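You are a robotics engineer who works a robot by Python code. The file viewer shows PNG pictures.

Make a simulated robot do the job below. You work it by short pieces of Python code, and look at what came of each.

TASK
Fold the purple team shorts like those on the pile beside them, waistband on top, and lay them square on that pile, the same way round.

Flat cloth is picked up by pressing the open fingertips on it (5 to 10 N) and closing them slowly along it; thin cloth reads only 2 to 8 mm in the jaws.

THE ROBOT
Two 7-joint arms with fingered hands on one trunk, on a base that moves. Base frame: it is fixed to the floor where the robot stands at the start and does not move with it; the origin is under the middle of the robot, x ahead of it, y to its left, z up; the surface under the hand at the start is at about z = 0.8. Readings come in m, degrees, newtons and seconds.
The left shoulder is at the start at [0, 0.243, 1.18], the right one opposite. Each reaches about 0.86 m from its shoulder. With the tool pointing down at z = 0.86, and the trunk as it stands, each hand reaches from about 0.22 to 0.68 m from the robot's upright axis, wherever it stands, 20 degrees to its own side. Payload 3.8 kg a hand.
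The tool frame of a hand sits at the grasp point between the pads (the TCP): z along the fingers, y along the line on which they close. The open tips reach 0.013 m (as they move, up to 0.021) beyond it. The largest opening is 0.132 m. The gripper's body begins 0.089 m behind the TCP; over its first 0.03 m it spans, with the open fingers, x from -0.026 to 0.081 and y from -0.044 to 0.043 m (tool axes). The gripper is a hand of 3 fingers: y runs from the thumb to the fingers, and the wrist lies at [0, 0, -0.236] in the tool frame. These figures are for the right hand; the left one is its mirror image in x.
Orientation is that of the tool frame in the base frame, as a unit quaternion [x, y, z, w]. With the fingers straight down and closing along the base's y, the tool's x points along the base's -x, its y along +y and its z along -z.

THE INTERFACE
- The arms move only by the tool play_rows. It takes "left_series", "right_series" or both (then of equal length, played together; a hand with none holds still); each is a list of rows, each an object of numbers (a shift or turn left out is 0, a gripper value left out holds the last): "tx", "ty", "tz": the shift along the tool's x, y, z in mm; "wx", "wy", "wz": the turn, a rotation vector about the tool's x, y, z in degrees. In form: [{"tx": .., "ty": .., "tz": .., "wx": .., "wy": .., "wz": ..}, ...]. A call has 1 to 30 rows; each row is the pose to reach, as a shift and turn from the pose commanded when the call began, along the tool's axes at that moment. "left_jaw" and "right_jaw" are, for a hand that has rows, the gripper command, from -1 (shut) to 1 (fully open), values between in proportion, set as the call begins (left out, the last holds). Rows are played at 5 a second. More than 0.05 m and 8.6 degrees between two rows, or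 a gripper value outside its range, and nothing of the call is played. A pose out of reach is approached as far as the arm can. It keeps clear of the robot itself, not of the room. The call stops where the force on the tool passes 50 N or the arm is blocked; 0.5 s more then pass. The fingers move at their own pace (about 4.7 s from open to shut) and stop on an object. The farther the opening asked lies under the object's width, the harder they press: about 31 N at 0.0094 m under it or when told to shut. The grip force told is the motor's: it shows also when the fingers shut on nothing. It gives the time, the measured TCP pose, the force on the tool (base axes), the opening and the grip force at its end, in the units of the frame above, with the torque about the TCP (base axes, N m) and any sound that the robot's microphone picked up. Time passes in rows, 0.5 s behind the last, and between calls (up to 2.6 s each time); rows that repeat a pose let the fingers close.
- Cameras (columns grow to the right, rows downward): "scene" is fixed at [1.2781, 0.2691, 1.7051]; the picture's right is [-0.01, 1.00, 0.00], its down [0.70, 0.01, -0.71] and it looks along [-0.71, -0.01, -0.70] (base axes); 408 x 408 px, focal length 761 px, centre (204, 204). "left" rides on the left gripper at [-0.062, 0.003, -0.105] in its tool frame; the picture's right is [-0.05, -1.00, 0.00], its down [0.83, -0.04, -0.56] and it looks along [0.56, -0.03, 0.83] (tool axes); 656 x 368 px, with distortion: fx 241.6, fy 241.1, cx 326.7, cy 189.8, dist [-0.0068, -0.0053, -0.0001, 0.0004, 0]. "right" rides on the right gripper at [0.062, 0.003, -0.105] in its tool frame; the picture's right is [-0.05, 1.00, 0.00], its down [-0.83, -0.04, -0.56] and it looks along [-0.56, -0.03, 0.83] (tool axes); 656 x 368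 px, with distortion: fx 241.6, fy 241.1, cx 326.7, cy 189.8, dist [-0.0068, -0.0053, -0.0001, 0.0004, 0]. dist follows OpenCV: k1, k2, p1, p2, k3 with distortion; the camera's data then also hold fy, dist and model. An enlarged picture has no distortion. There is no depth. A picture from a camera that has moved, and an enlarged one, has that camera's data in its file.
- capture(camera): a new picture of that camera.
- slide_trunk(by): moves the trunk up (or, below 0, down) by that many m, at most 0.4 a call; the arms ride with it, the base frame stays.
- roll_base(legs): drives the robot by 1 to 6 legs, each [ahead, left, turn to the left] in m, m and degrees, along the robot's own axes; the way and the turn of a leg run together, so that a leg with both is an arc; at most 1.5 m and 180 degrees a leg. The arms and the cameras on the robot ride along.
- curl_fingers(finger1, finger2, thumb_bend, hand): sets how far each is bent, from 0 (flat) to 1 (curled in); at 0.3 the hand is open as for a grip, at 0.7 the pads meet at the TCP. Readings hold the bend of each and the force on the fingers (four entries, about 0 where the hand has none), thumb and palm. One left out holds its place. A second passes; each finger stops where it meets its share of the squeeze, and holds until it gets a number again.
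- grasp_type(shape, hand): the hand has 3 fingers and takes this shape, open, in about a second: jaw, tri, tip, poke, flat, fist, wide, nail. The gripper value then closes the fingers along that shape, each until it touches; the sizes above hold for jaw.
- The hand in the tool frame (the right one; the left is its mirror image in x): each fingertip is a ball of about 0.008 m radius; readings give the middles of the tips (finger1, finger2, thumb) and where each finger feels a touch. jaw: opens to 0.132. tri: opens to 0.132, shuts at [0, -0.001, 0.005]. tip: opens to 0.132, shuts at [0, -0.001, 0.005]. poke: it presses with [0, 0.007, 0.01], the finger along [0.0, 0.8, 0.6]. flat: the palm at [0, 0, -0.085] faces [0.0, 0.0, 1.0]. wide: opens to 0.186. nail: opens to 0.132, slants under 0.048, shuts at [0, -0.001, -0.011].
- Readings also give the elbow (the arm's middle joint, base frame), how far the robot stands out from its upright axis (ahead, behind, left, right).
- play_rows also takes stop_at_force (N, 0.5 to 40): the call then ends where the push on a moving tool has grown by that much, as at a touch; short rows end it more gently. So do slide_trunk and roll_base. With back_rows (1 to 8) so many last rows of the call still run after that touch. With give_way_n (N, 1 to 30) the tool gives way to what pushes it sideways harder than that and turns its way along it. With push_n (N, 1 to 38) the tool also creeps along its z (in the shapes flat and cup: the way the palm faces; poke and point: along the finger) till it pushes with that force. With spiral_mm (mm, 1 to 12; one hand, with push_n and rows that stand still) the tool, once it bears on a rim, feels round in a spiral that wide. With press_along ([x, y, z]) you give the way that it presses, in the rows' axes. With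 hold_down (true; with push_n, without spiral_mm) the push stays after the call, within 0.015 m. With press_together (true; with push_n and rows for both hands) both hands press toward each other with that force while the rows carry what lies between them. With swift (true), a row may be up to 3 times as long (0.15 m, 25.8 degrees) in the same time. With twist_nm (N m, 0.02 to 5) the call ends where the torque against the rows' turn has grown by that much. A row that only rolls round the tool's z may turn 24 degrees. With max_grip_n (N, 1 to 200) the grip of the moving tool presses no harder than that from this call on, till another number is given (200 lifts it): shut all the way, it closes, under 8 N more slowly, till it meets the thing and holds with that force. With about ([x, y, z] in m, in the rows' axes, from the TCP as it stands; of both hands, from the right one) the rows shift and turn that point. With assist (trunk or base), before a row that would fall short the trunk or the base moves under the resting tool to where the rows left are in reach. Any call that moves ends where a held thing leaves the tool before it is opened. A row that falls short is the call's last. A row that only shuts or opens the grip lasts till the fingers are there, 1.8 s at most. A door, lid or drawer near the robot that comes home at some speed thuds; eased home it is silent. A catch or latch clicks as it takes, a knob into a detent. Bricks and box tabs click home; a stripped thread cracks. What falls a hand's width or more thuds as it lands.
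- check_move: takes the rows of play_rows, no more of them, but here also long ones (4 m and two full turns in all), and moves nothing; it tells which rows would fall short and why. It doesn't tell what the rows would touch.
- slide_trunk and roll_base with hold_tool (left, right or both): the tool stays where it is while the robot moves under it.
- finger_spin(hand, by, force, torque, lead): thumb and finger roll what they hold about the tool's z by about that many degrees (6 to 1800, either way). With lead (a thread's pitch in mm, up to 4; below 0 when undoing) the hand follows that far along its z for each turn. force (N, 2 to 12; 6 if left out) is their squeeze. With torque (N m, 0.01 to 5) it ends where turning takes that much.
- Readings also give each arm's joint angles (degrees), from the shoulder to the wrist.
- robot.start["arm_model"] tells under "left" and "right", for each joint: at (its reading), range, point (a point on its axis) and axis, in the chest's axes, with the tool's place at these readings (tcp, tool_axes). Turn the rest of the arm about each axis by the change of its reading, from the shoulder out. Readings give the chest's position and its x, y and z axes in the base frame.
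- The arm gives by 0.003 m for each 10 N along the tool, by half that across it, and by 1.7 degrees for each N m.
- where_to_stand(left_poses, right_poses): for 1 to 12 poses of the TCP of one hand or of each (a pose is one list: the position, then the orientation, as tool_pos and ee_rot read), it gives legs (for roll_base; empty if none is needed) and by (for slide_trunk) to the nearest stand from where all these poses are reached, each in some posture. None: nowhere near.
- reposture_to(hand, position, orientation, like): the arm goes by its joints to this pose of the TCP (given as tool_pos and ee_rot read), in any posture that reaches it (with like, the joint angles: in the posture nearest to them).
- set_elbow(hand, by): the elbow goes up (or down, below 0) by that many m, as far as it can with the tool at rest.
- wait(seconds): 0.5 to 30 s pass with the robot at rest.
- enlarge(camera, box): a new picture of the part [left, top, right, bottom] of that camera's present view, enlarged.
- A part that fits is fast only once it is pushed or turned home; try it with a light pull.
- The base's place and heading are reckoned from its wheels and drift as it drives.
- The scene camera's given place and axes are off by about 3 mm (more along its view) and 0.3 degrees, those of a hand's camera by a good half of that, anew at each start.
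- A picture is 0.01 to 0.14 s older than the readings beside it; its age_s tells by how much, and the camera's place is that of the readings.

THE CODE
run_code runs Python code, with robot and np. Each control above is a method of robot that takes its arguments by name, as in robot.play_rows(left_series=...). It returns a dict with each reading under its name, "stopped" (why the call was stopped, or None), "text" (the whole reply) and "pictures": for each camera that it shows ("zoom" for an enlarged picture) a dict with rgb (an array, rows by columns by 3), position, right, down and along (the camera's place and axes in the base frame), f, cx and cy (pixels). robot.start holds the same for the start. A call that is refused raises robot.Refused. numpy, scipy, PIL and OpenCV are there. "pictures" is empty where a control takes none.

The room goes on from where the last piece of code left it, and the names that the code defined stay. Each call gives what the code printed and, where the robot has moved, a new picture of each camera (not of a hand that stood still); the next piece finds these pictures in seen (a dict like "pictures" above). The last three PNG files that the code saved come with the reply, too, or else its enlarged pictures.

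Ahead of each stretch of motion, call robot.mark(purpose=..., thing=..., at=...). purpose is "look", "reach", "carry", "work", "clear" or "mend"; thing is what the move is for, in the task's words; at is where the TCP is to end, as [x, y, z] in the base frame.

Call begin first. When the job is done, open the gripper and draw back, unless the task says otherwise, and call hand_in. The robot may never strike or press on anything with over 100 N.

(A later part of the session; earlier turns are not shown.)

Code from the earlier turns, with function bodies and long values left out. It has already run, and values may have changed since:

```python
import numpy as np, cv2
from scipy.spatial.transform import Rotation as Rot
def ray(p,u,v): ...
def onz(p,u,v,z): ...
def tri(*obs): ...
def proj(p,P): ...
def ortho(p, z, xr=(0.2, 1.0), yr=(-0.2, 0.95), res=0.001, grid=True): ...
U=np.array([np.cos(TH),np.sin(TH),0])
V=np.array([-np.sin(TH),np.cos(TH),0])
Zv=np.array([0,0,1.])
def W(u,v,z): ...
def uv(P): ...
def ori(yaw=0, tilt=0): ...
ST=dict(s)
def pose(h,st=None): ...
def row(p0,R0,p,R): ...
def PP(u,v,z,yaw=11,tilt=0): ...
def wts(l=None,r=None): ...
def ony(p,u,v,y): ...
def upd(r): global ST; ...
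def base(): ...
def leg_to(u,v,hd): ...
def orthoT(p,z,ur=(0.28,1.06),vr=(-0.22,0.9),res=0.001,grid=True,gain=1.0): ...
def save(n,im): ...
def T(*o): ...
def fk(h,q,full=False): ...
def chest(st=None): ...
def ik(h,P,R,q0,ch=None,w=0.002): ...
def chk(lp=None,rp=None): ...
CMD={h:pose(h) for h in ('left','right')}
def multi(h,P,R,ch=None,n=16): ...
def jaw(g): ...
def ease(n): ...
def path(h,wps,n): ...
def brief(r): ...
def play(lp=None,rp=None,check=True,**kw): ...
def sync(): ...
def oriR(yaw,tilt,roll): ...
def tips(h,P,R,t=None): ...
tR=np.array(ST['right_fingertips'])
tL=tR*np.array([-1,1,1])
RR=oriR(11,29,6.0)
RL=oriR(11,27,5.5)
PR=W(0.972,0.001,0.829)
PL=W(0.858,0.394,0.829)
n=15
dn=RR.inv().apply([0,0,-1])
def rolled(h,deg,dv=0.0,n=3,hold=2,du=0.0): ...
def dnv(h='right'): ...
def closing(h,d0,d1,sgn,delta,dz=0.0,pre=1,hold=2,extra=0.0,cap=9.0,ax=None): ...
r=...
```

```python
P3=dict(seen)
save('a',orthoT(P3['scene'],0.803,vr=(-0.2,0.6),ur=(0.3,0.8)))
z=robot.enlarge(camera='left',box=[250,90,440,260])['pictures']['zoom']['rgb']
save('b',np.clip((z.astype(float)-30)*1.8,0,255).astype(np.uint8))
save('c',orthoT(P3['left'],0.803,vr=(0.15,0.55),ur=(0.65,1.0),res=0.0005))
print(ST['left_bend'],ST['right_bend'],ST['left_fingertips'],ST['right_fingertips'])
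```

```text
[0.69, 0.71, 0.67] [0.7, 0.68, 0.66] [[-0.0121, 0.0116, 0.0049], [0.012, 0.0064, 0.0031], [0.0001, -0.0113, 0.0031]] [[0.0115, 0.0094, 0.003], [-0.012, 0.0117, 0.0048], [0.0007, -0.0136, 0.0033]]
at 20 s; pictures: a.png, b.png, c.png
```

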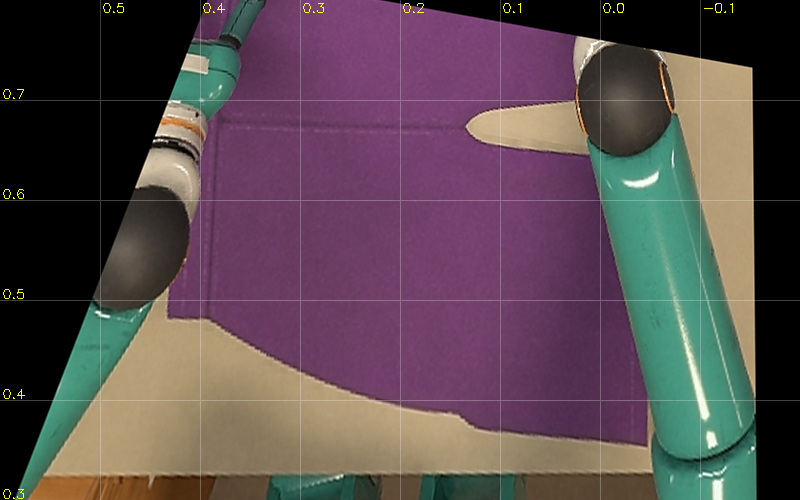

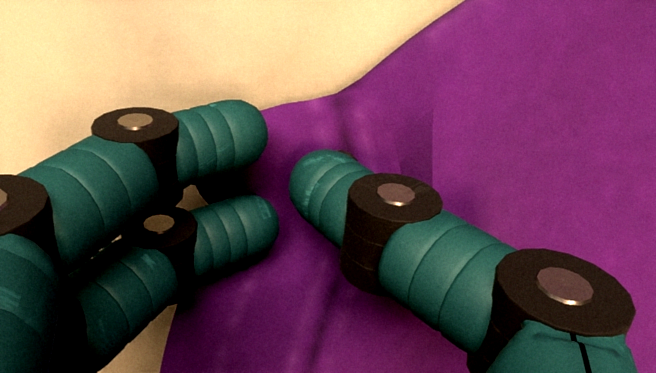

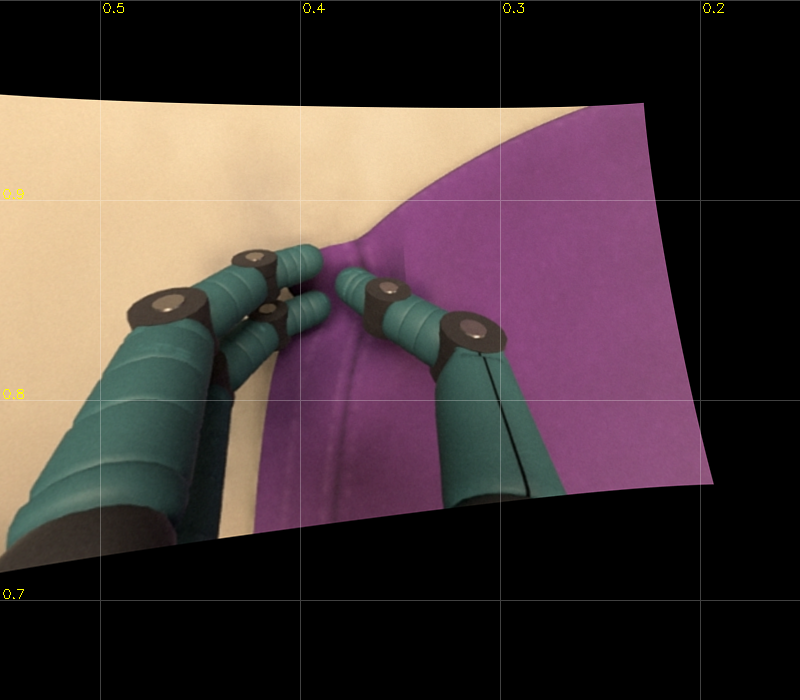

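```python
robot.mark(purpose='mend',thing='far waistband corner of the purple team shorts',at=[float(x) for x in W(0.858,0.365,0.815)])
RL=oriR(11,24,4.8)
CMD['left']=pose('left')
lp=path('left',[(W(0.857,0.381,0.826),CMD['left'][1]),(W(0.857,0.366,0.828),RL)],8)
p,R=CMD['right']
rp=[(p+V*0.003*min(1,(k+1)/2),Rot.from_rotvec(U*np.radians(1.0*min(1,(k+1)/2)))*R) for k in range(8)]
r=play(lp=lp[:2],rp=rp[:2],right_jaw=-1,check=False)
r=play(lp=lp[2:]+[lp[-1]],left_jaw=jaw(0.056),check=False)
print(r['right_fingertips'],r.get('right_touch'),r['left_moment'])
```

```text
stopped: stopped in row 2 (left hand): the held thing left the tool; the commanded pose is now the measured one t 22.2
left uvz [0.8573 0.3817 0.8218] F [-0.4, -0.4, 0.3] gap 0.0273 grip 0.0 ff [0.1, 0.1, 0.0, 0.1, 0.1, 0.0] q [83.2, 15.0, -78.6, 44.1, -120.4, 58.6, -46.6]
right uvz [0.9732 0.0161 0.8168] F [-1.8, -0.3, 0.4] gap 0.0088 grip 30.6 ff [0.0, 0.0, 0.0, 0.0, 0.0, 0.0] q [73.6, 40.5, -72.2, 32.5, 87.5, -43.8, -71.3]
trunk [-0.479, 0.002] chest [0.1403, 0.2653, 1.1818]
stopped: None t 24.3
left uvz [0.857  0.3652 0.8272] F [-0.3, -0.2, 0.3] gap 0.0549 grip 0.1 ff [0.0, 0.0, 0.1, 0.1, 0.0, 0.1] q [84.6, 11.5, -76.5, 37.9, -116.2, 60.0, -50.9]
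right uvz [0.9729 0.0163 0.8161] F [-1.6, -0.5, 1.7] gap 0.0088 grip 31.2 ff [0.1, 0.0, 0.1, 0.1, 0.0, 0.1] q [73.6, 40.2, -72.2, 32.1, 87.6, -43.8, -71.6]
trunk [-0.479, 0.002] chest [0.14, 0.2652, 1.1819]
[[0.0118, 0.0059, 0.0029], [-0.0121, 0.0043, 0.0018], [-0.0006, -0.0076, 0.0011]] None [0.02, -0.04, 0.01]
at 24 s; pictures: scene, right, left
```

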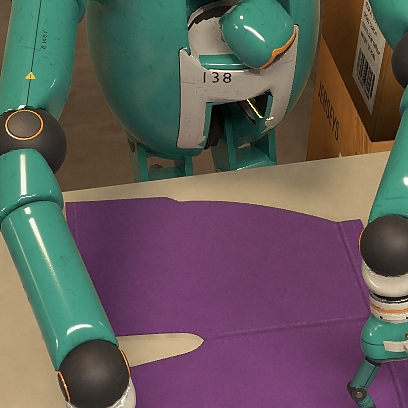

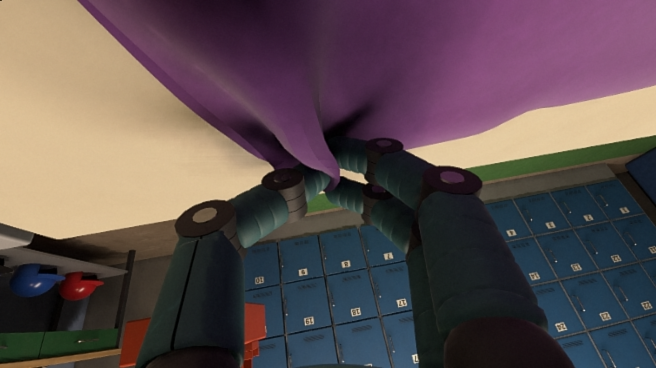

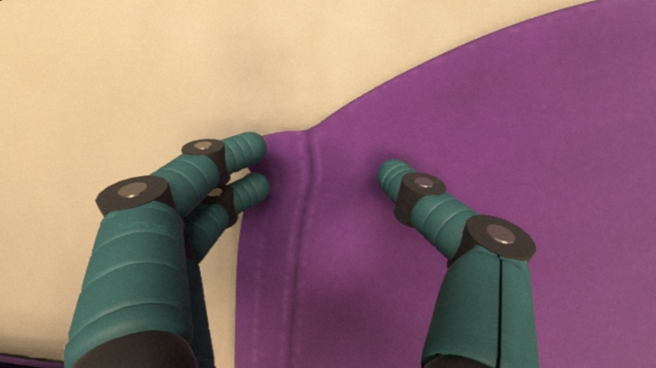

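```python
L4=seen['left']
print([uv(onz(L4,*q,0.803)).round(4) for q in ((237,240),(308,131),(268,134),(236,360))])
p,R=CMD['left']
r=play(lp=[(W(0.857,0.363,0.822),R),(W(0.857,0.362,0.819),R)],check=False)
r=play(lp=[CMD['left']]*7,push_n=7,press_along=dnv('left'),check=False)
print(r['left_moment'],r.get('left_mean force'),r.get('left_touch'),tips('left',*pose('left')).round(4))
```

```text
[array([0.8098, 0.4228, 0.803 ]), array([0.8805, 0.3791, 0.803 ]), array([0.8778, 0.403 , 0.803 ]), array([0.7192, 0.4251, 0.803 ])]
stopped: None t 25.1
left uvz [0.8576 0.3607 0.8179] F [-0.3, -0.1, 0.2] gap 0.0549 grip 0.1 ff [0.0, 0.0, 0.0, 0.0, 0.0, 0.0] q [84.2, 9.5, -76.6, 34.8, -116.1, 58.8, -51.9]
right uvz [0.9729 0.0164 0.8161] F [-1.7, -0.5, 1.6] gap 0.0088 grip 31.4 ff [0.0, 0.0, 0.0, 0.0, 0.1, 0.1] q [73.6, 40.2, -72.2, 32.1, 87.6, -43.8, -71.6]
trunk [-0.479, 0.002] chest [0.14, 0.2652, 1.1819]
stopped: None t 27.0
left uvz [0.8578 0.3612 0.8152] F [-1.2, 0.0, 6.9] gap 0.0546 grip 0.1 ff [0.0, 0.0, 0.0, 0.0, 4.1, 0.0] q [84.0, 9.1, -76.5, 33.8, -116.0, 58.2, -52.5]
right uvz [0.9721 0.0161 0.8156] F [-1.0, -0.4, 2.2] gap 0.0088 grip 31.2 ff [0.0, 0.0, 0.1, 0.0, 0.0, 0.0] q [73.5, 40.2, -72.1, 31.9, 87.6, -43.7, -71.7]
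trunk [-0.479, 0.002] chest [0.1394, 0.2651, 1.1817]
[-0.03, -0.02, 0.01] [-0.86, -0.36, 6.34] [None, None, [0.0054, -0.0409, 0.0143]] [[0.8711 0.3969 0.8171]
 [0.8492 0.398  0.8087]
 [0.8587 0.3244 0.8085]]
at 27 s; pictures: scene, left
```

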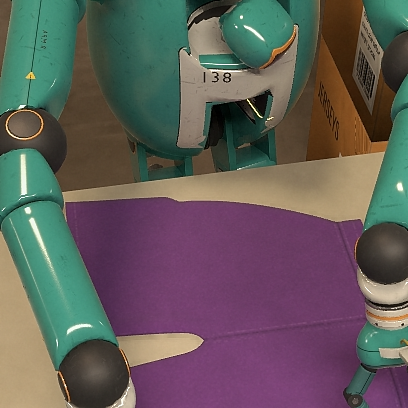

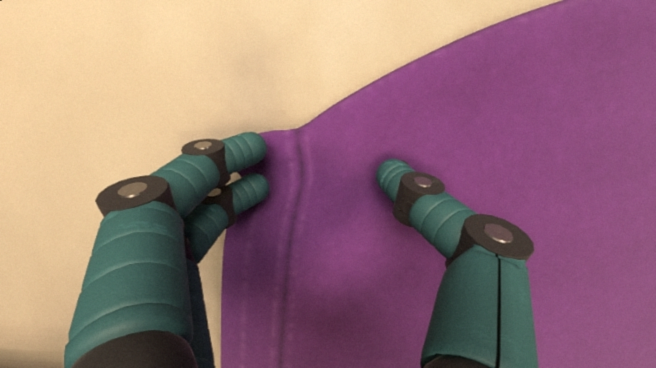

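```python
robot.mark(purpose='work',thing='pinch up the far waistband corner',at=[float(x) for x in W(0.858,0.338,0.815)])
p,R=CMD['left'];lp=[]
d0=0.072;r0=np.degrees(np.arctan(0.0061/d0))
for k in range(12):
    d=max(0.024,d0-0.0056*(k+1.5))
    lp.append((p-V*(d0-d)/2*0.95,Rot.from_rotvec(U*np.radians(min(10.5,np.degrees(np.arctan(0.0061/d)))-r0))*R))
print(chk(lp=lp).split('\n')[0])
r=play(lp=lp,left_jaw=-1,push_n=7,press_along=dnv('left'),check=False)
print(r['left_moment'],r['left_fingertips'])
save('a',robot.enlarge(camera='left',box=[190,60,470,260])['pictures']['zoom']['rgb'])
```

```text
every row is in reach
stopped: None t 29.9
left uvz [0.8579 0.3376 0.8149] F [-0.2, -1.0, 5.5] gap 0.0021 grip 31.3 ff [0.1, 0.0, 0.0, 0.0, 0.0, 0.2] q [87.4, -4.6, -77.4, 12.7, -115.7, 57.7, -59.4]
right uvz [0.9724 0.016  0.816 ] F [-1.6, 0.0, 1.2] gap 0.0088 grip 31.2 ff [0.1, 0.0, 0.1, 0.0, 0.1, 0.0] q [73.5, 40.2, -72.2, 32.1, 87.6, -43.8, -71.6]
trunk [-0.479, 0.002] chest [0.1398, 0.265, 1.1818]
[0.05, -0.07, -0.01] [[-0.0121, 0.0052, 0.0069], [0.0118, 0.0091, 0.0028], [0.001, -0.0085, 0.0033]]
at 30 s; pictures: scene, left, a.png
```

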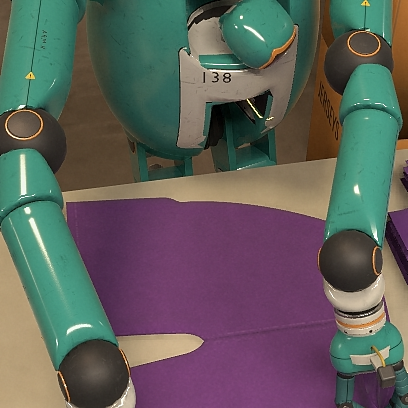

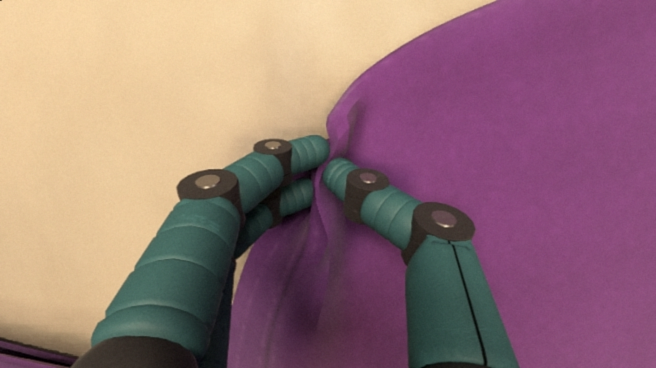

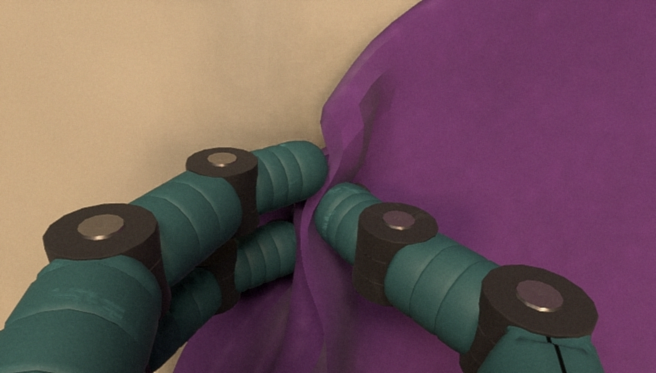

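```python
robot.mark(purpose='work',thing='fold the far half of the shorts onto the near half',at=[float(x) for x in W(0.39,0.019,0.835)])
sync()
rp=path('right',[(W(0.955,0.016,0.86),oriR(11,30,5)),(W(0.89,0.016,0.965),oriR(11,31,0)),(W(0.777,0.017,1.04),oriR(11,32,0))],18)
lp=path('left',[(W(0.85,0.342,0.845),oriR(11,27,7)),(W(0.825,0.348,0.895),oriR(11,31,2)),(W(0.78,0.352,0.935),oriR(11,35,0))],18)
r=play(lp=lp,rp=rp)
```

```text
stopped: None t 34.0
left uvz [0.7798 0.3526 0.9323] F [-0.4, -2.7, 0.1] gap 0.0 grip 13.6 ff [0.1, 0.0, 0.0, 0.0, 0.0, 0.1] q [86.4, 35.1, -76.5, 90.6, -128.0, 69.8, -19.6]
right uvz [0.7776 0.0168 1.0379] F [-1.2, 1.3, -2.4] gap 0.008 grip 31.0 ff [0.0, 0.1, 0.0, 0.0, 0.0, 0.0] q [88.7, 83.6, -75.4, 115.2, 71.1, -70.1, -22.0]
trunk [-0.479, 0.002] chest [0.1403, 0.265, 1.182]
at 34 s; pictures: scene, right, left
```

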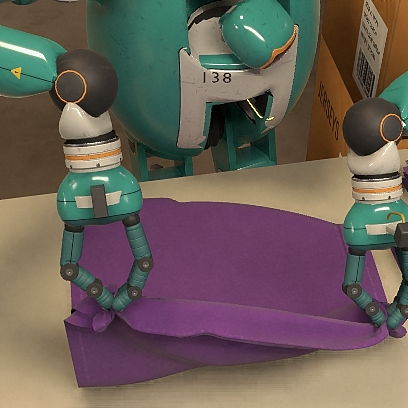

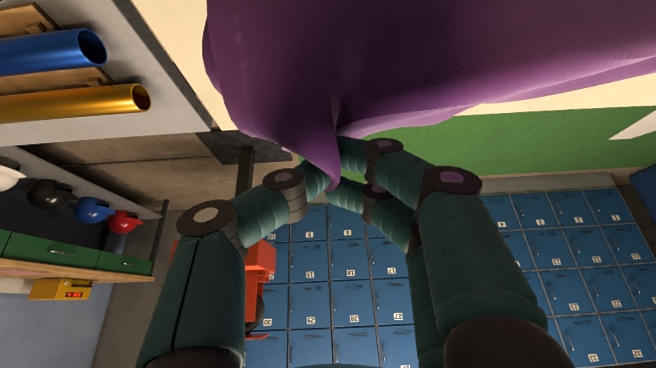

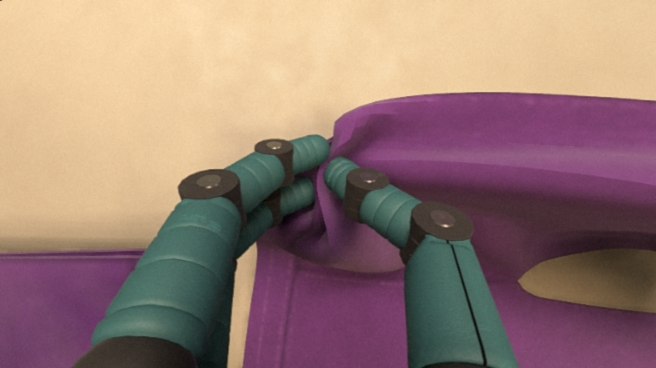

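```python
r=play(lp=path('left',[(W(0.772,0.346,0.933),oriR(11,40,0))],4),rp=path('right',[(W(0.765,0.023,1.033),oriR(11,34,0))],4))
b=base();bu=uv(np.array([b[0],b[1],0]))
lg=leg_to(bu[0]-0.18,bu[1],b[2]);print(lg)
r=upd(robot.roll_base(legs=[lg]));brief(r);sync();print(base())
```

```text
stopped: None t 36.8
left uvz [0.7723 0.3464 0.9304] F [-0.6, -1.0, -0.4] gap 0.0 grip 14.2 ff [0.0, 0.1, 0.1, 0.0, 0.0, 0.1] q [84.7, 35.8, -77.6, 95.9, -135.9, 69.8, -13.3]
right uvz [0.7648 0.022  1.0314] F [-1.0, 0.1, -1.7] gap 0.008 grip 31.2 ff [0.1, 0.0, 0.0, 0.0, 0.0, 0.0] q [87.5, 84.4, -75.5, 119.7, 67.1, -69.8, -17.9]
trunk [-0.479, 0.002] chest [0.1403, 0.265, 1.182]
[-0.17731967870785928, 0.03094723805029371, 0.0]
stopped: None t 39.0
left uvz [0.587  0.3435 0.9295] F [-0.6, -0.7, -0.3] gap 0.0 grip 14.3 ff [0.1, 0.0, 0.0, 0.0, 0.0, 0.0] q [84.7, 35.8, -77.6, 96.0, -136.0, 69.8, -13.3]
right uvz [0.5807 0.0187 1.0309] F [-1.1, -0.2, -1.6] gap 0.008 grip 30.9 ff [0.0, 0.1, 0.1, 0.0, 0.0, 0.1] q [87.5, 84.4, -75.5, 119.6, 67.2, -69.8, -18.1]
trunk [-0.48, 0.002] chest [-0.0403, 0.2271, 1.1821]
[-0.0245  0.2343 21.4   ]
at 39 s; pictures: scene, right, left
```

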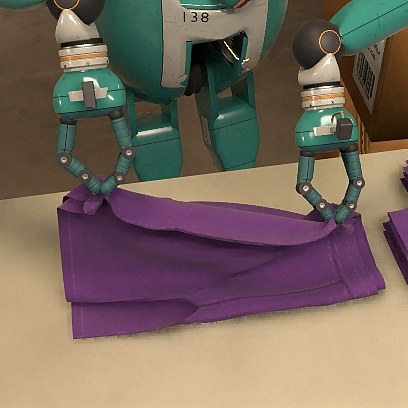

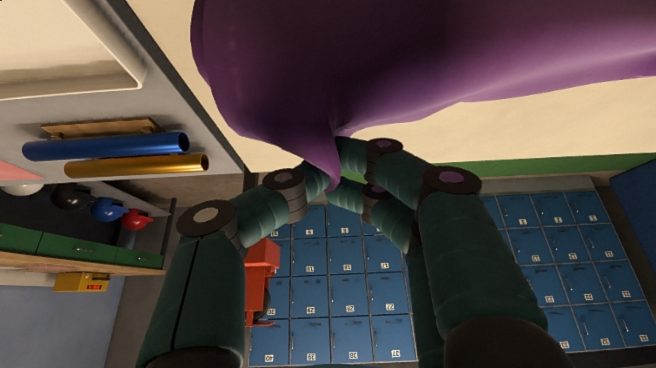

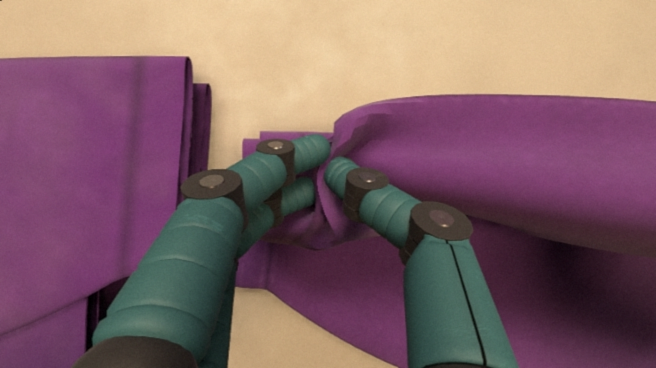

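```python
P4=dict(seen)
def zoom(cam,box,name=None,gain=1.0):
    z=robot.enlarge(camera=cam,box=box)['pictures']['zoom']
    if name:
        im=np.clip(z['rgb'].astype(float)*gain,0,255).astype(np.uint8)
        if cam=='scene': im=cv2.resize(im,None,fx=2,fy=2,interpolation=cv2.INTER_CUBIC)
        save(name,im)
    return z
s1=zoom('scene',[40,150,230,340],'a',1.4);s2=zoom('scene',[218,150,408,340],'b',1.4)
save('c',orthoT(P4['left'],0.805,vr=(0.0,0.8),ur=(0.3,0.85)))
```

```text
at 40 s; pictures: a.png, b.png, c.png
```

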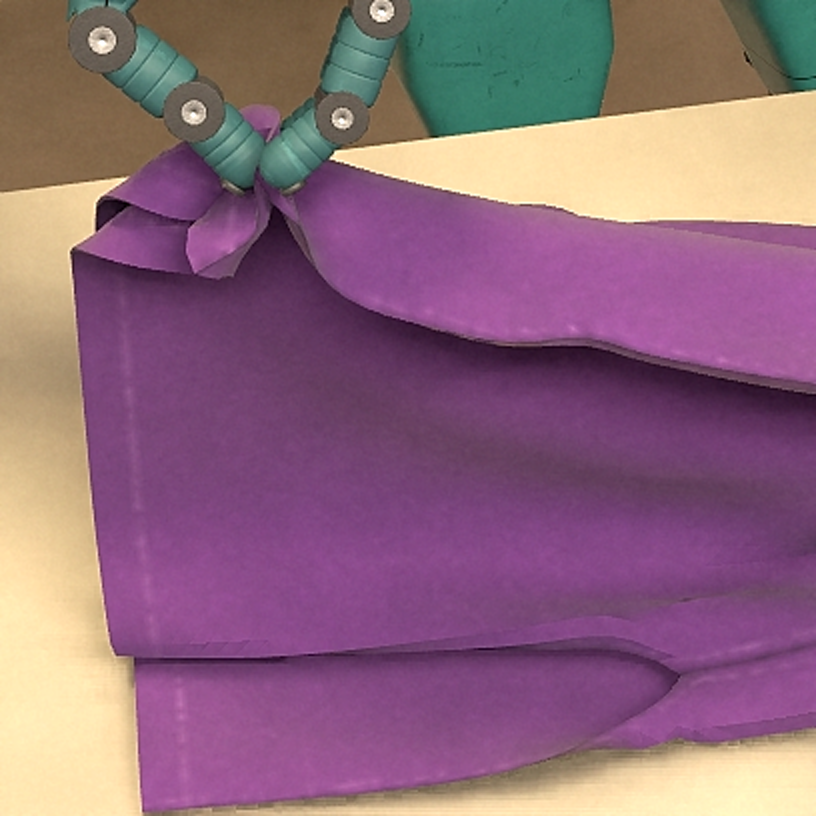

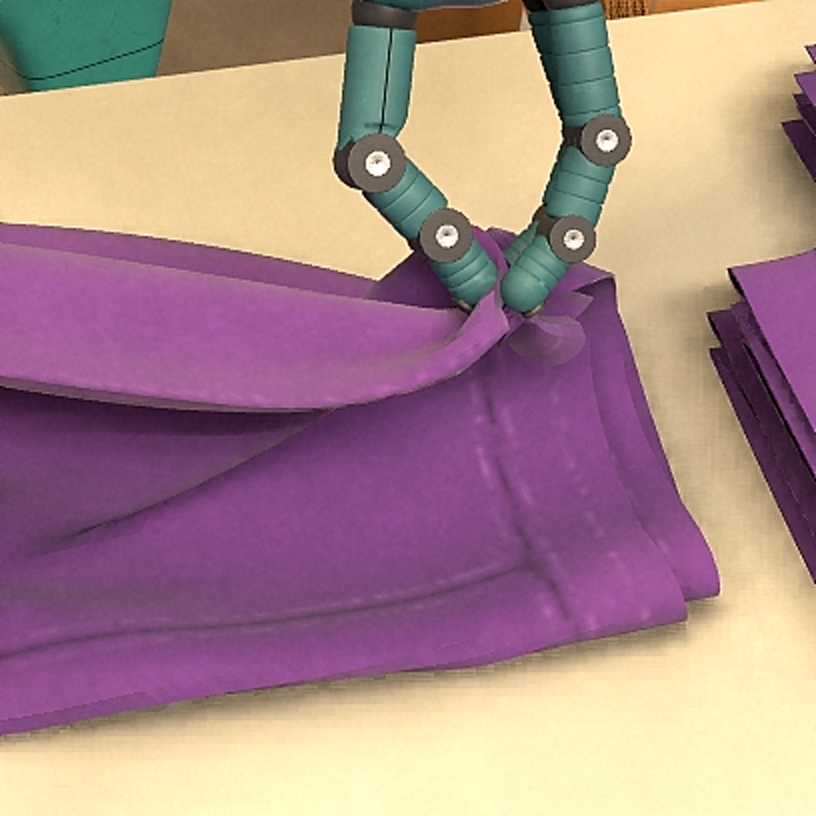

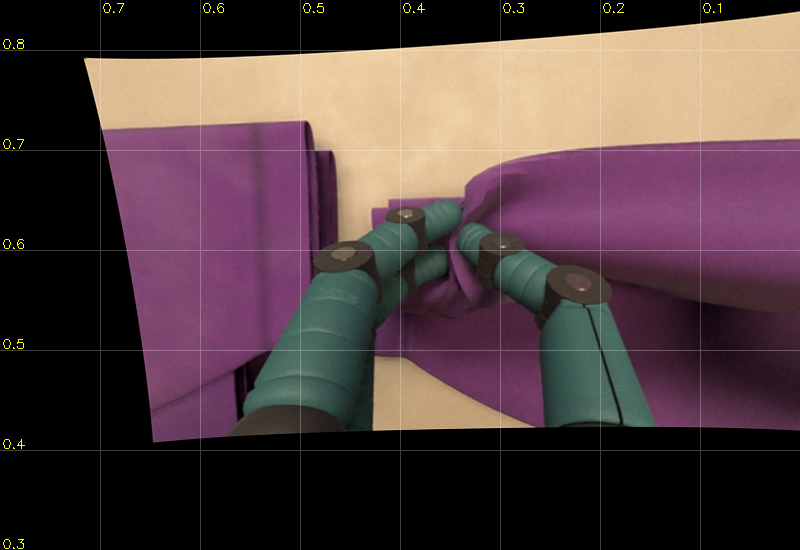

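```python
rp=path('right',[(W(0.50,0.019,0.975),oriR(11,55,0)),(W(0.435,0.019,0.89),oriR(11,76,0))],16)
lp=path('left',[(W(0.562,0.348,0.897),oriR(11,58,0)),(W(0.538,0.35,0.865),oriR(11,76,0))],16)
t=chk(lp,rp);print(t)
for h,pp in (('left',lp),('right',rp)):
    q=ST[h+'_joint angles']
    for p,R in pp[3::4]:
        q,e,er=ik(h,p,R,q,w=0.02);c,C=chest();pts=fk(h,q,True)[2]
        print(h,q.round(0),round(e,4),'elbow',uv(c+C@pts[3]).round(3),'wrist',uv(c+C@pts[5]).round(3))
```

```text
left hand would fall short: row 14, 15, 16 (row 14: joint 3, 5 at its end (1 is at the shoulder); short by 0.005 m and 2.0 degrees; another posture of the arm reaches the last pose; with assist the robot looks for a place from which the rows are in reach)
right hand would fall short: row 8, 9, 10, 11, 12, 13, 14, 15, 16 (row 8: joint 4 at its end (1 is at the shoulder); short by 0.013 m and 3.0 degrees; another posture of the arm reaches the last pose; with assist the robot looks for a place from which the rows are in reach)
left fingertips at the last pose, as now bent (base frame): [[0.47, 0.452, 0.876], [0.46, 0.455, 0.853], [0.466, 0.438, 0.865]]
right fingertips at the last pose, as now bent (base frame): [[0.422, 0.107, 0.877], [0.427, 0.107, 0.901], [0.425, 0.095, 0.89]]
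left [  81.   37.  -79.  102. -149.   70.   -6.] 0.0 elbow [0.287 0.615 1.133] wrist [0.406 0.346 1.08 ]
left [ 107.   29. -122.  107. -161.   64.   42.] 0.0001 elbow [0.316 0.543 1.246] wrist [0.363 0.347 1.024]
left [ 116.    7. -144.  105. -161.   74.   74.] 0.0032 elbow [0.319 0.417 1.253] wrist [0.327 0.337 0.965]
left [ 110.    3. -144.  103. -161.   84.   75.] 0.0062 elbow [0.322 0.41  1.217] wrist [0.31  0.327 0.93 ]
right [ 82.  88. -76. 133.  50. -70.  -4.] 0.0 elbow [ 0.278 -0.252  1.25 ] wrist [0.389 0.019 1.187]
right [ 15.  26.  -2. 141.   4. -96. -61.] 0.0175 elbow [ 0.17  -0.121  0.894] wrist [0.324 0.022 1.107]
right [-15.  -5.  -1. 141.  -9. -49. -86.] 0.0145 elbow [-0.03   0.006  0.87 ] wrist [0.243 0.023 0.991]
right [-26.  -5.  -4. 138.  -9. -30. -85.] 0.0 elbow [-0.088  0.003  0.894] wrist [0.206 0.019 0.947]
at 40 s; pictures: scene
```

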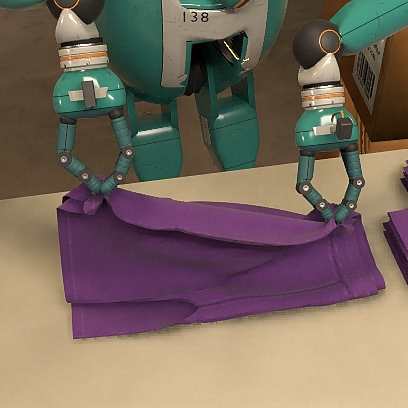

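```python
def sim(h,pp,shift=np.zeros(3),step=3,q=None,ch=None):
    c,C=ch or chest();c=c+shift
    q=np.array(ST[h+'_joint angles']) if q is None else q
    for i,(p,R) in enumerate(pp):
        q,e,er=ik(h,p,R,q,(c,C),w=0.02)
        if i%step==0 or i==len(pp)-1:
            pts=fk(h,q,True)[2]
            print(' ',h,q.round(0),round(e,4),round(er,1),'elbow',uv(c+C@pts[3]).round(2),'wrist',uv(c+C@pts[5]).round(2))
    return q
for sh in (0.10,0.16):
    print(sh)
    sim('left',[CMD['left']]+lp,-U*sh,4);sim('right',[CMD['right']]+rp,-U*sh,4)
```

```text
0.1
  left [  88.   25.  -76.   65. -129.   59.  -31.] 0.0 0.0 elbow [0.22 0.54 1.15] wrist [0.44 0.34 1.11]
  left [  84.   27.  -77.   74. -142.   57.  -20.] 0.0 0.0 elbow [0.21 0.56 1.13] wrist [0.41 0.35 1.08]
  left [  85.   30.  -92.   83. -161.   55.    6.] 0.0 0.0 elbow [0.21 0.57 1.14] wrist [0.36 0.35 1.02]
  left [ 111.    8. -144.   83. -161.   56.   66.] 0.0026 2.5 elbow [0.22 0.43 1.23] wrist [0.33 0.34 0.97]
  left [ 107.    5. -144.   81. -161.   65.   67.] 0.0059 5.3 elbow [0.22 0.42 1.2 ] wrist [0.31 0.32 0.93]
  right [ 88.  73. -76.  95.  70. -66. -32.] 0.0 0.0 elbow [ 0.24 -0.19  1.24] wrist [0.45 0.02 1.23]
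  right [ 83.  79. -77. 111.  54. -63. -17.] 0.0 0.0 elbow [ 0.22 -0.22  1.24] wrist [0.39 0.02 1.19]
  right [ 71.  81. -78. 127.  22. -67.   6.] 0.0 0.0 elbow [ 0.2  -0.24  1.2 ] wrist [0.3  0.02 1.11]
  right [ 56.  76. -82. 132. -11. -77.  20.] 0.0 0.0 elbow [ 0.19 -0.25  1.14] wrist [0.24 0.02 1.01]
  right [ 48.  70. -87. 128. -30. -83.  25.] 0.0 0.0 elbow [ 0.18 -0.24  1.1 ] wrist [0.21 0.02 0.95]
0.16
  left [  90.   10.  -70.   32. -122.   51.  -52.] 0.0001 0.0 elbow [0.16 0.46 1.15] wrist [0.44 0.34 1.11]
  left [  86.   17.  -74.   49. -135.   48.  -35.] 0.0 0.0 elbow [0.16 0.51 1.13] wrist [0.41 0.35 1.08]
  left [  78.   21.  -75.   63. -161.   47.  -14.] 0.0 0.0 elbow [0.14 0.54 1.09] wrist [0.36 0.35 1.02]
  left [ 106.    7. -144.   66. -161.   44.   61.] 0.0014 1.4 elbow [0.17 0.44 1.2 ] wrist [0.33 0.34 0.96]
  left [ 102.    4. -144.   64. -161.   53.   62.] 0.0049 4.8 elbow [0.16 0.43 1.17] wrist [0.31 0.33 0.93]
  right [ 89.  65. -75.  77.  73. -64. -43.] 0.0 0.0 elbow [ 0.21 -0.16  1.23] wrist [0.45 0.02 1.23]
  right [ 84.  72. -76.  95.  58. -59. -26.] 0.0 0.0 elbow [ 0.18 -0.19  1.22] wrist [0.39 0.02 1.19]
  right [ 71.  76. -76. 114.  26. -60.  -0.] 0.0 0.0 elbow [ 0.15 -0.23  1.19] wrist [0.3  0.02 1.11]
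  right [ 57.  73. -77. 121.  -7. -68.  16.] 0.0 0.0 elbow [ 0.14 -0.24  1.14] wrist [0.24 0.02 1.01]
  right [ 49.  68. -80. 118. -25. -74.  24.] 0.0 0.0 elbow [ 0.13 -0.23  1.09] wrist [0.21 0.02 0.95]
at 40 s; pictures: none, as the robot has not moved
```

```python
b=base();bu=uv(np.array([b[0],b[1],0]))
r=upd(robot.roll_base(legs=[leg_to(bu[0]-0.12,bu[1],b[2])],hold_tool='both'));brief(r);sync();print(base())
rp=path('right',[(W(0.50,0.019,0.975),oriR(11,54,0)),(W(0.44,0.019,0.89),oriR(11,72,0))],16)
lp=path('left',[(W(0.562,0.348,0.897),oriR(11,50,0)),(W(0.54,0.35,0.86),oriR(11,58,0))],16)
r=play(lp=lp,rp=rp)
s1=zoom('scene',[30,150,220,340],'a',1.4);s2=zoom('scene',[218,150,408,340],'b',1.4)
```

```text
stopped: None t 43.0
left uvz [0.585  0.3446 0.9299] F [-0.5, -0.6, -0.2] gap 0.0 grip 14.1 ff [0.0, 0.1, 0.1, 0.0, 0.0, 0.0] q [88.7, 21.2, -75.8, 56.9, -125.8, 56.0, -35.5]
right uvz [0.5801 0.0207 1.0313] F [-1.1, -0.1, -1.5] gap 0.008 grip 31.0 ff [0.0, 0.0, 0.0, 0.0, 0.0, 0.1] q [87.9, 70.4, -74.7, 89.1, 71.0, -65.5, -35.9]
trunk [-0.48, 0.002] chest [-0.16, 0.2047, 1.182]
[-0.1452  0.2109 21.4   ]
stopped: None t 46.9
left uvz [0.539  0.3496 0.8596] F [-1.3, -1.1, 0.3] gap 0.0 grip 14.3 ff [0.0, 0.0, 0.0, 0.0, 0.0, 0.1] q [86.7, 26.6, -100.9, 78.4, -163.9, 51.2, 15.4]
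right uvz [0.4397 0.0202 0.8898] F [-1.5, 0.6, -1.5] gap 0.008 grip 31.4 ff [0.1, 0.0, 0.0, 0.0, 0.1, 0.0] q [50.7, 71.0, -83.1, 125.4, -21.3, -77.4, 22.8]
trunk [-0.48, 0.002] chest [-0.1605, 0.2047, 1.182]
at 47 s; pictures: scene, right, left, a.png, b.png
```

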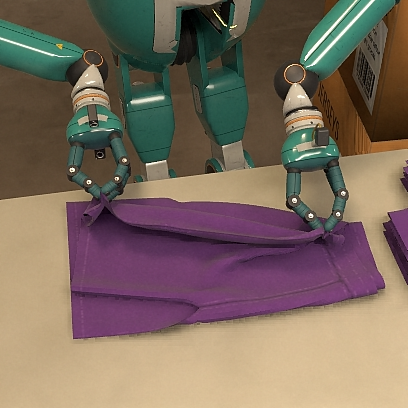

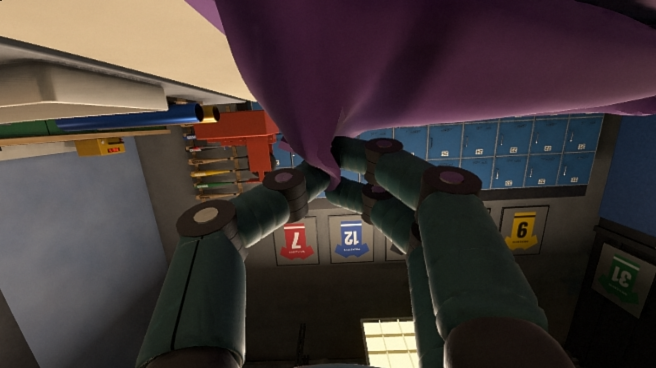

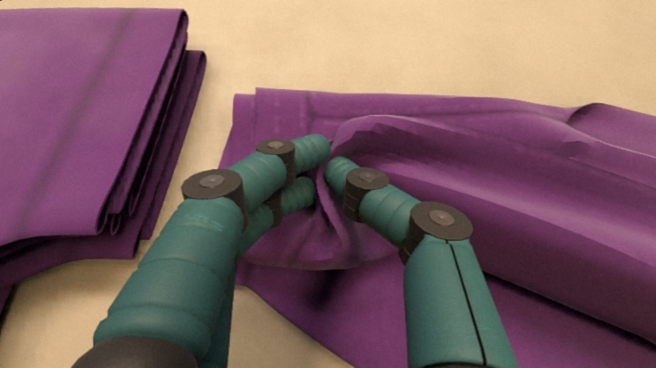

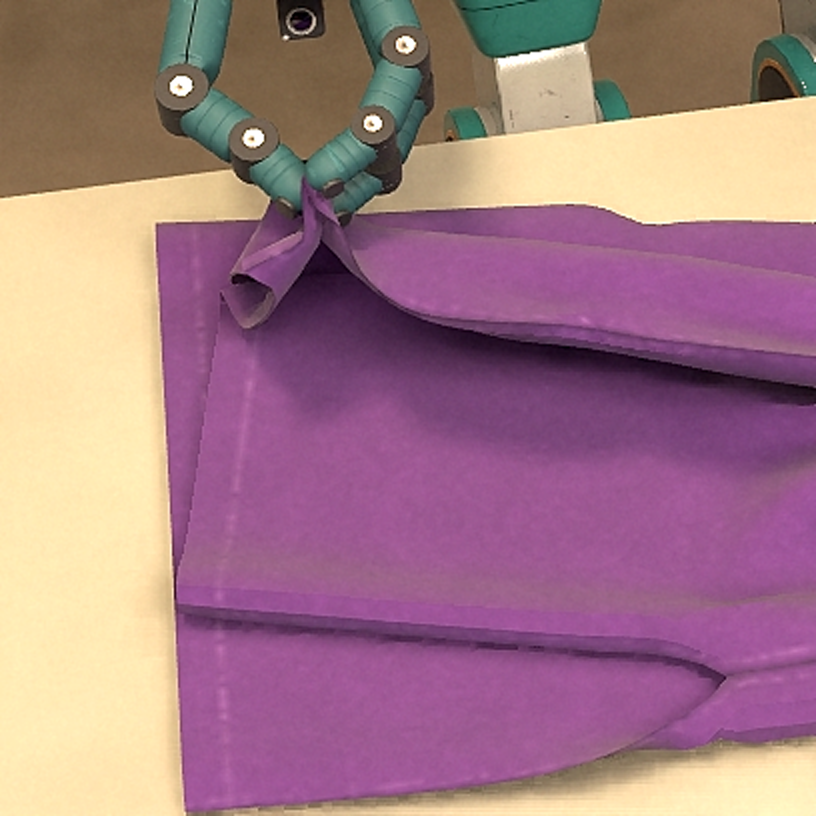

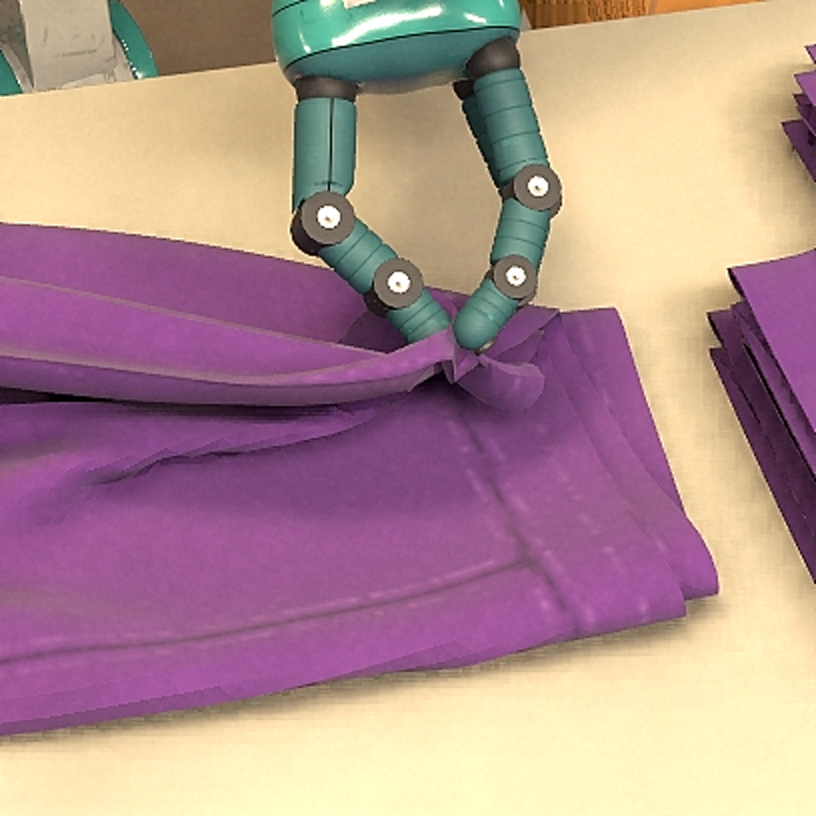

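```python
P5=dict(seen)
print('seam',uv(onz(s2,265,283,0.82)).round(3),'fold',uv(onz(s2,340,305,0.81)).round(3),'inner',uv(onz(s1,89,302,0.812)).round(3),'low inner',uv(onz(s1,93,405,0.805)).round(3),'low outer',uv(onz(s1,78,112,0.805)).round(3),'low waist',uv(onz(s2,307,154,0.805)).round(3))
robot.mark(purpose='mend',thing='fold line of the purple team shorts',at=[float(x) for x in W(0.71,0.019,1.05)])
r=play(lp=path('left',[(W(0.588,0.349,0.912),oriR(11,55,0))],12),rp=path('right',[(W(0.49,0.02,0.95),oriR(11,64,0)),(W(0.56,0.02,1.02),oriR(11,55,0))],12))
b=base();bu=uv(np.array([b[0],b[1],0]))
r=upd(robot.roll_base(legs=[leg_to(bu[0]+0.085,bu[1],b[2])]));brief(r);sync();print(base())
r=play(lp=path('left',[(W(0.69,0.349,0.955),oriR(11,55,0)),(W(0.715,0.349,0.94),oriR(11,55,0))],10),rp=path('right',[(W(0.675,0.02,1.075),oriR(11,55,0)),(W(0.715,0.02,1.055),oriR(11,55,0))],10))
s1=zoom('scene',[30,200,238,408],'a',1.4);s2=zoom('scene',[200,200,408,408],'b',1.4)
```

```text
seam [0.62  0.355 0.82 ] fold [0.64  0.404 0.81 ] inner [ 0.558 -0.046  0.812] low inner [ 0.64  -0.049  0.805] low outer [ 0.357 -0.044  0.805] low waist [0.491 0.431 0.805]
stopped: None t 50.0
left uvz [0.5873 0.3483 0.9122] F [-1.1, -0.9, 0.1] gap 0.0 grip 13.9 ff [0.1, 0.0, 0.1, 0.0, 0.1, 0.1] q [93.3, 24.5, -99.6, 67.9, -147.4, 43.6, 2.5]
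right uvz [0.5598 0.0208 1.0203] F [-1.6, 0.1, -1.9] gap 0.008 grip 31.1 ff [0.0, 0.1, 0.0, 0.0, 0.0, 0.1] q [77.9, 76.9, -75.2, 110.4, 34.7, -59.5, -6.9]
trunk [-0.48, 0.002] chest [-0.1607, 0.2047, 1.1824]
stopped: None t 51.8
left uvz [0.6775 0.3494 0.9124] F [-0.9, -1.4, 0.4] gap 0.0 grip 14.1 ff [0.1, 0.0, 0.0, 0.0, 0.1, 0.1] q [93.4, 24.5, -99.7, 67.7, -146.6, 43.4, 1.9]
right uvz [0.6493 0.0214 1.0207] F [-1.5, 0.2, -2.0] gap 0.008 grip 30.5 ff [0.1, 0.0, 0.1, 0.1, 0.0, 0.0] q [77.8, 76.9, -75.2, 110.4, 34.6, -59.6, -6.9]
trunk [-0.48, 0.002] chest [-0.0729, 0.2226, 1.1822]
[-0.0575  0.2308 21.    ]
stopped: None t 54.5
left uvz [0.7153 0.3488 0.9401] F [-0.9, -0.9, 0.1] gap 0.0 grip 14.0 ff [0.0, 0.1, 0.1, 0.1, 0.0, 0.0] q [95.5, 20.3, -98.7, 55.4, -136.4, 38.2, -9.2]
right uvz [0.716  0.0201 1.0543] F [-1.6, 0.3, -2.0] gap 0.008 grip 31.0 ff [0.0, 0.0, 0.0, 0.0, 0.0, 0.1] q [82.4, 71.1, -73.6, 93.9, 43.3, -54.8, -19.3]
trunk [-0.48, 0.002] chest [-0.0722, 0.2229, 1.1822]
at 55 s; pictures: scene, right, left, a.png, b.png
```

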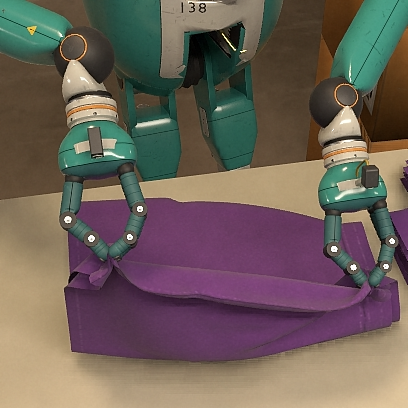

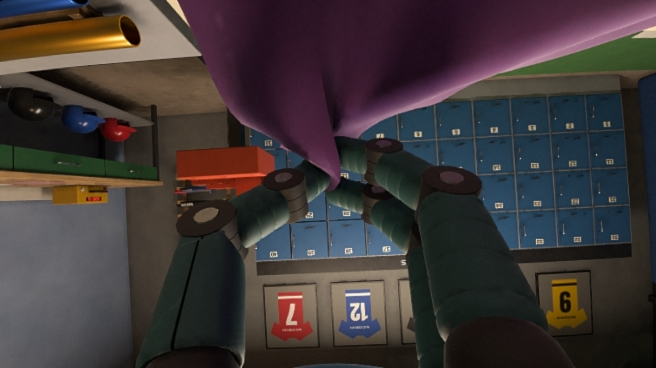

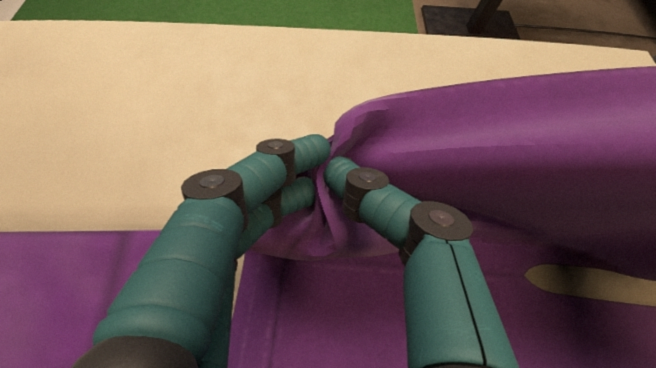

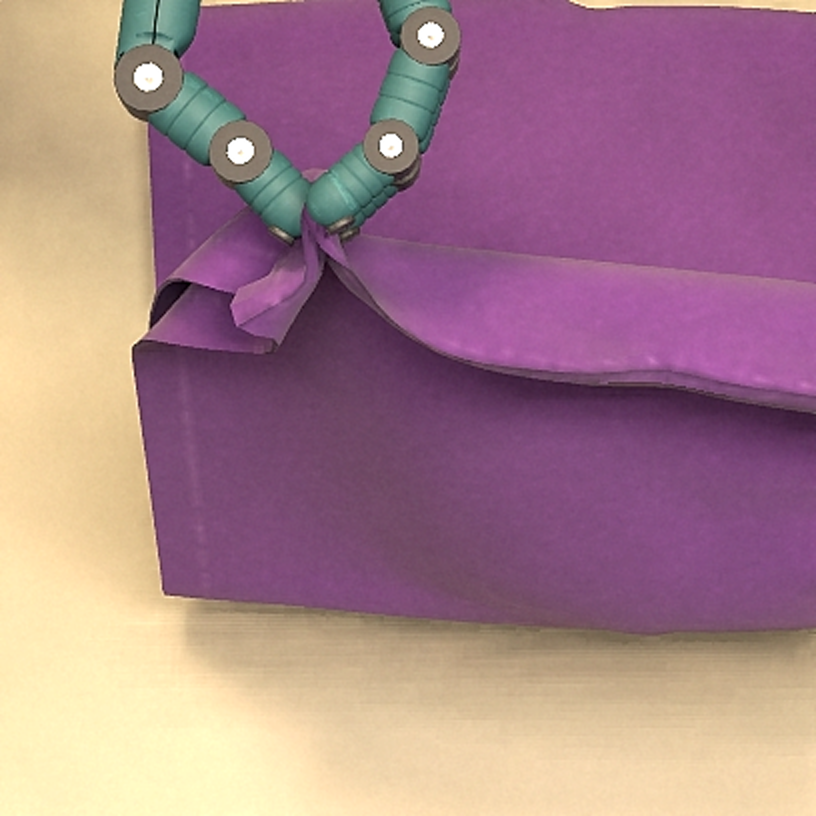

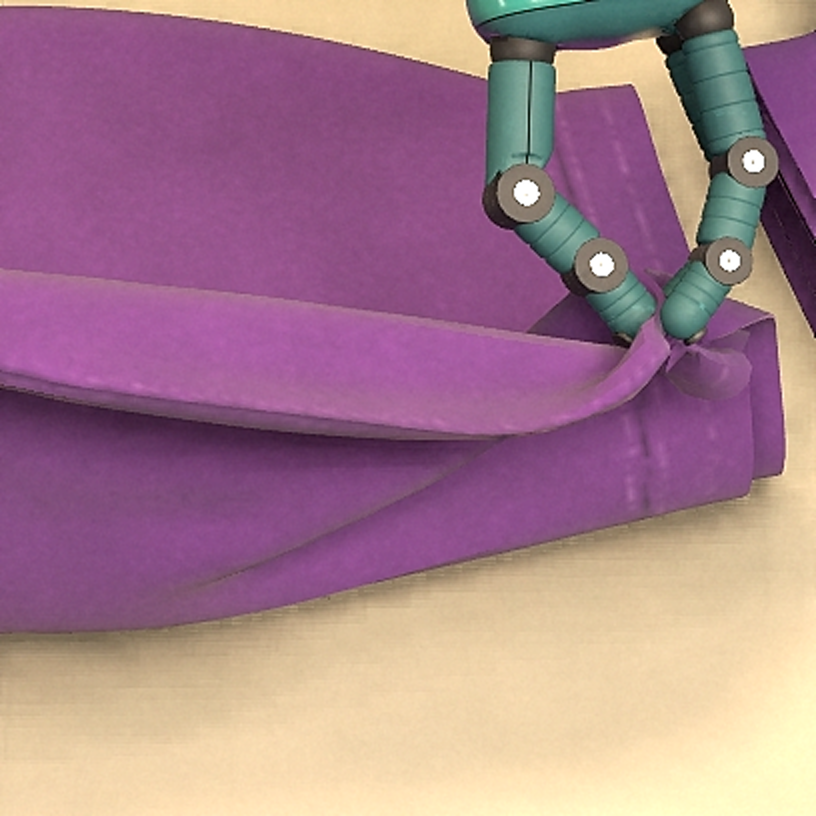

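```python
robot.mark(purpose='work',thing='fold the far half of the shorts onto the near half',at=[float(x) for x in W(0.43,0.019,0.828)])
r=play(lp=path('left',[(W(0.685,0.349,0.931),oriR(11,55,0)),(W(0.64,0.349,0.892),oriR(11,55,0))],12),rp=path('right',[(W(0.672,0.019,1.04),oriR(11,55,0)),(W(0.585,0.019,0.957),oriR(11,53,0))],12))
s1=zoom('scene',[30,180,238,388],'a',1.4);s2=zoom('scene',[200,180,408,388],'b',1.4)
```

```text
stopped: None t 58.0
left uvz [0.6407 0.3488 0.8924] F [-0.8, -1.1, 0.1] gap 0.0 grip 14.3 ff [0.0, 0.0, 0.0, 0.0, 0.1, 0.1] q [91.2, 27.6, -99.9, 77.9, -153.6, 49.4, 8.6]
right uvz [0.5857 0.0195 0.9565] F [-1.3, -0.1, -1.5] gap 0.008 grip 30.9 ff [0.0, 0.0, 0.0, 0.1, 0.1, 0.0] q [68.3, 78.7, -75.5, 121.6, 24.4, -63.7, 2.7]
trunk [-0.48, 0.002] chest [-0.0721, 0.2229, 1.1822]
at 58 s; pictures: scene, right, left, a.png, b.png
```

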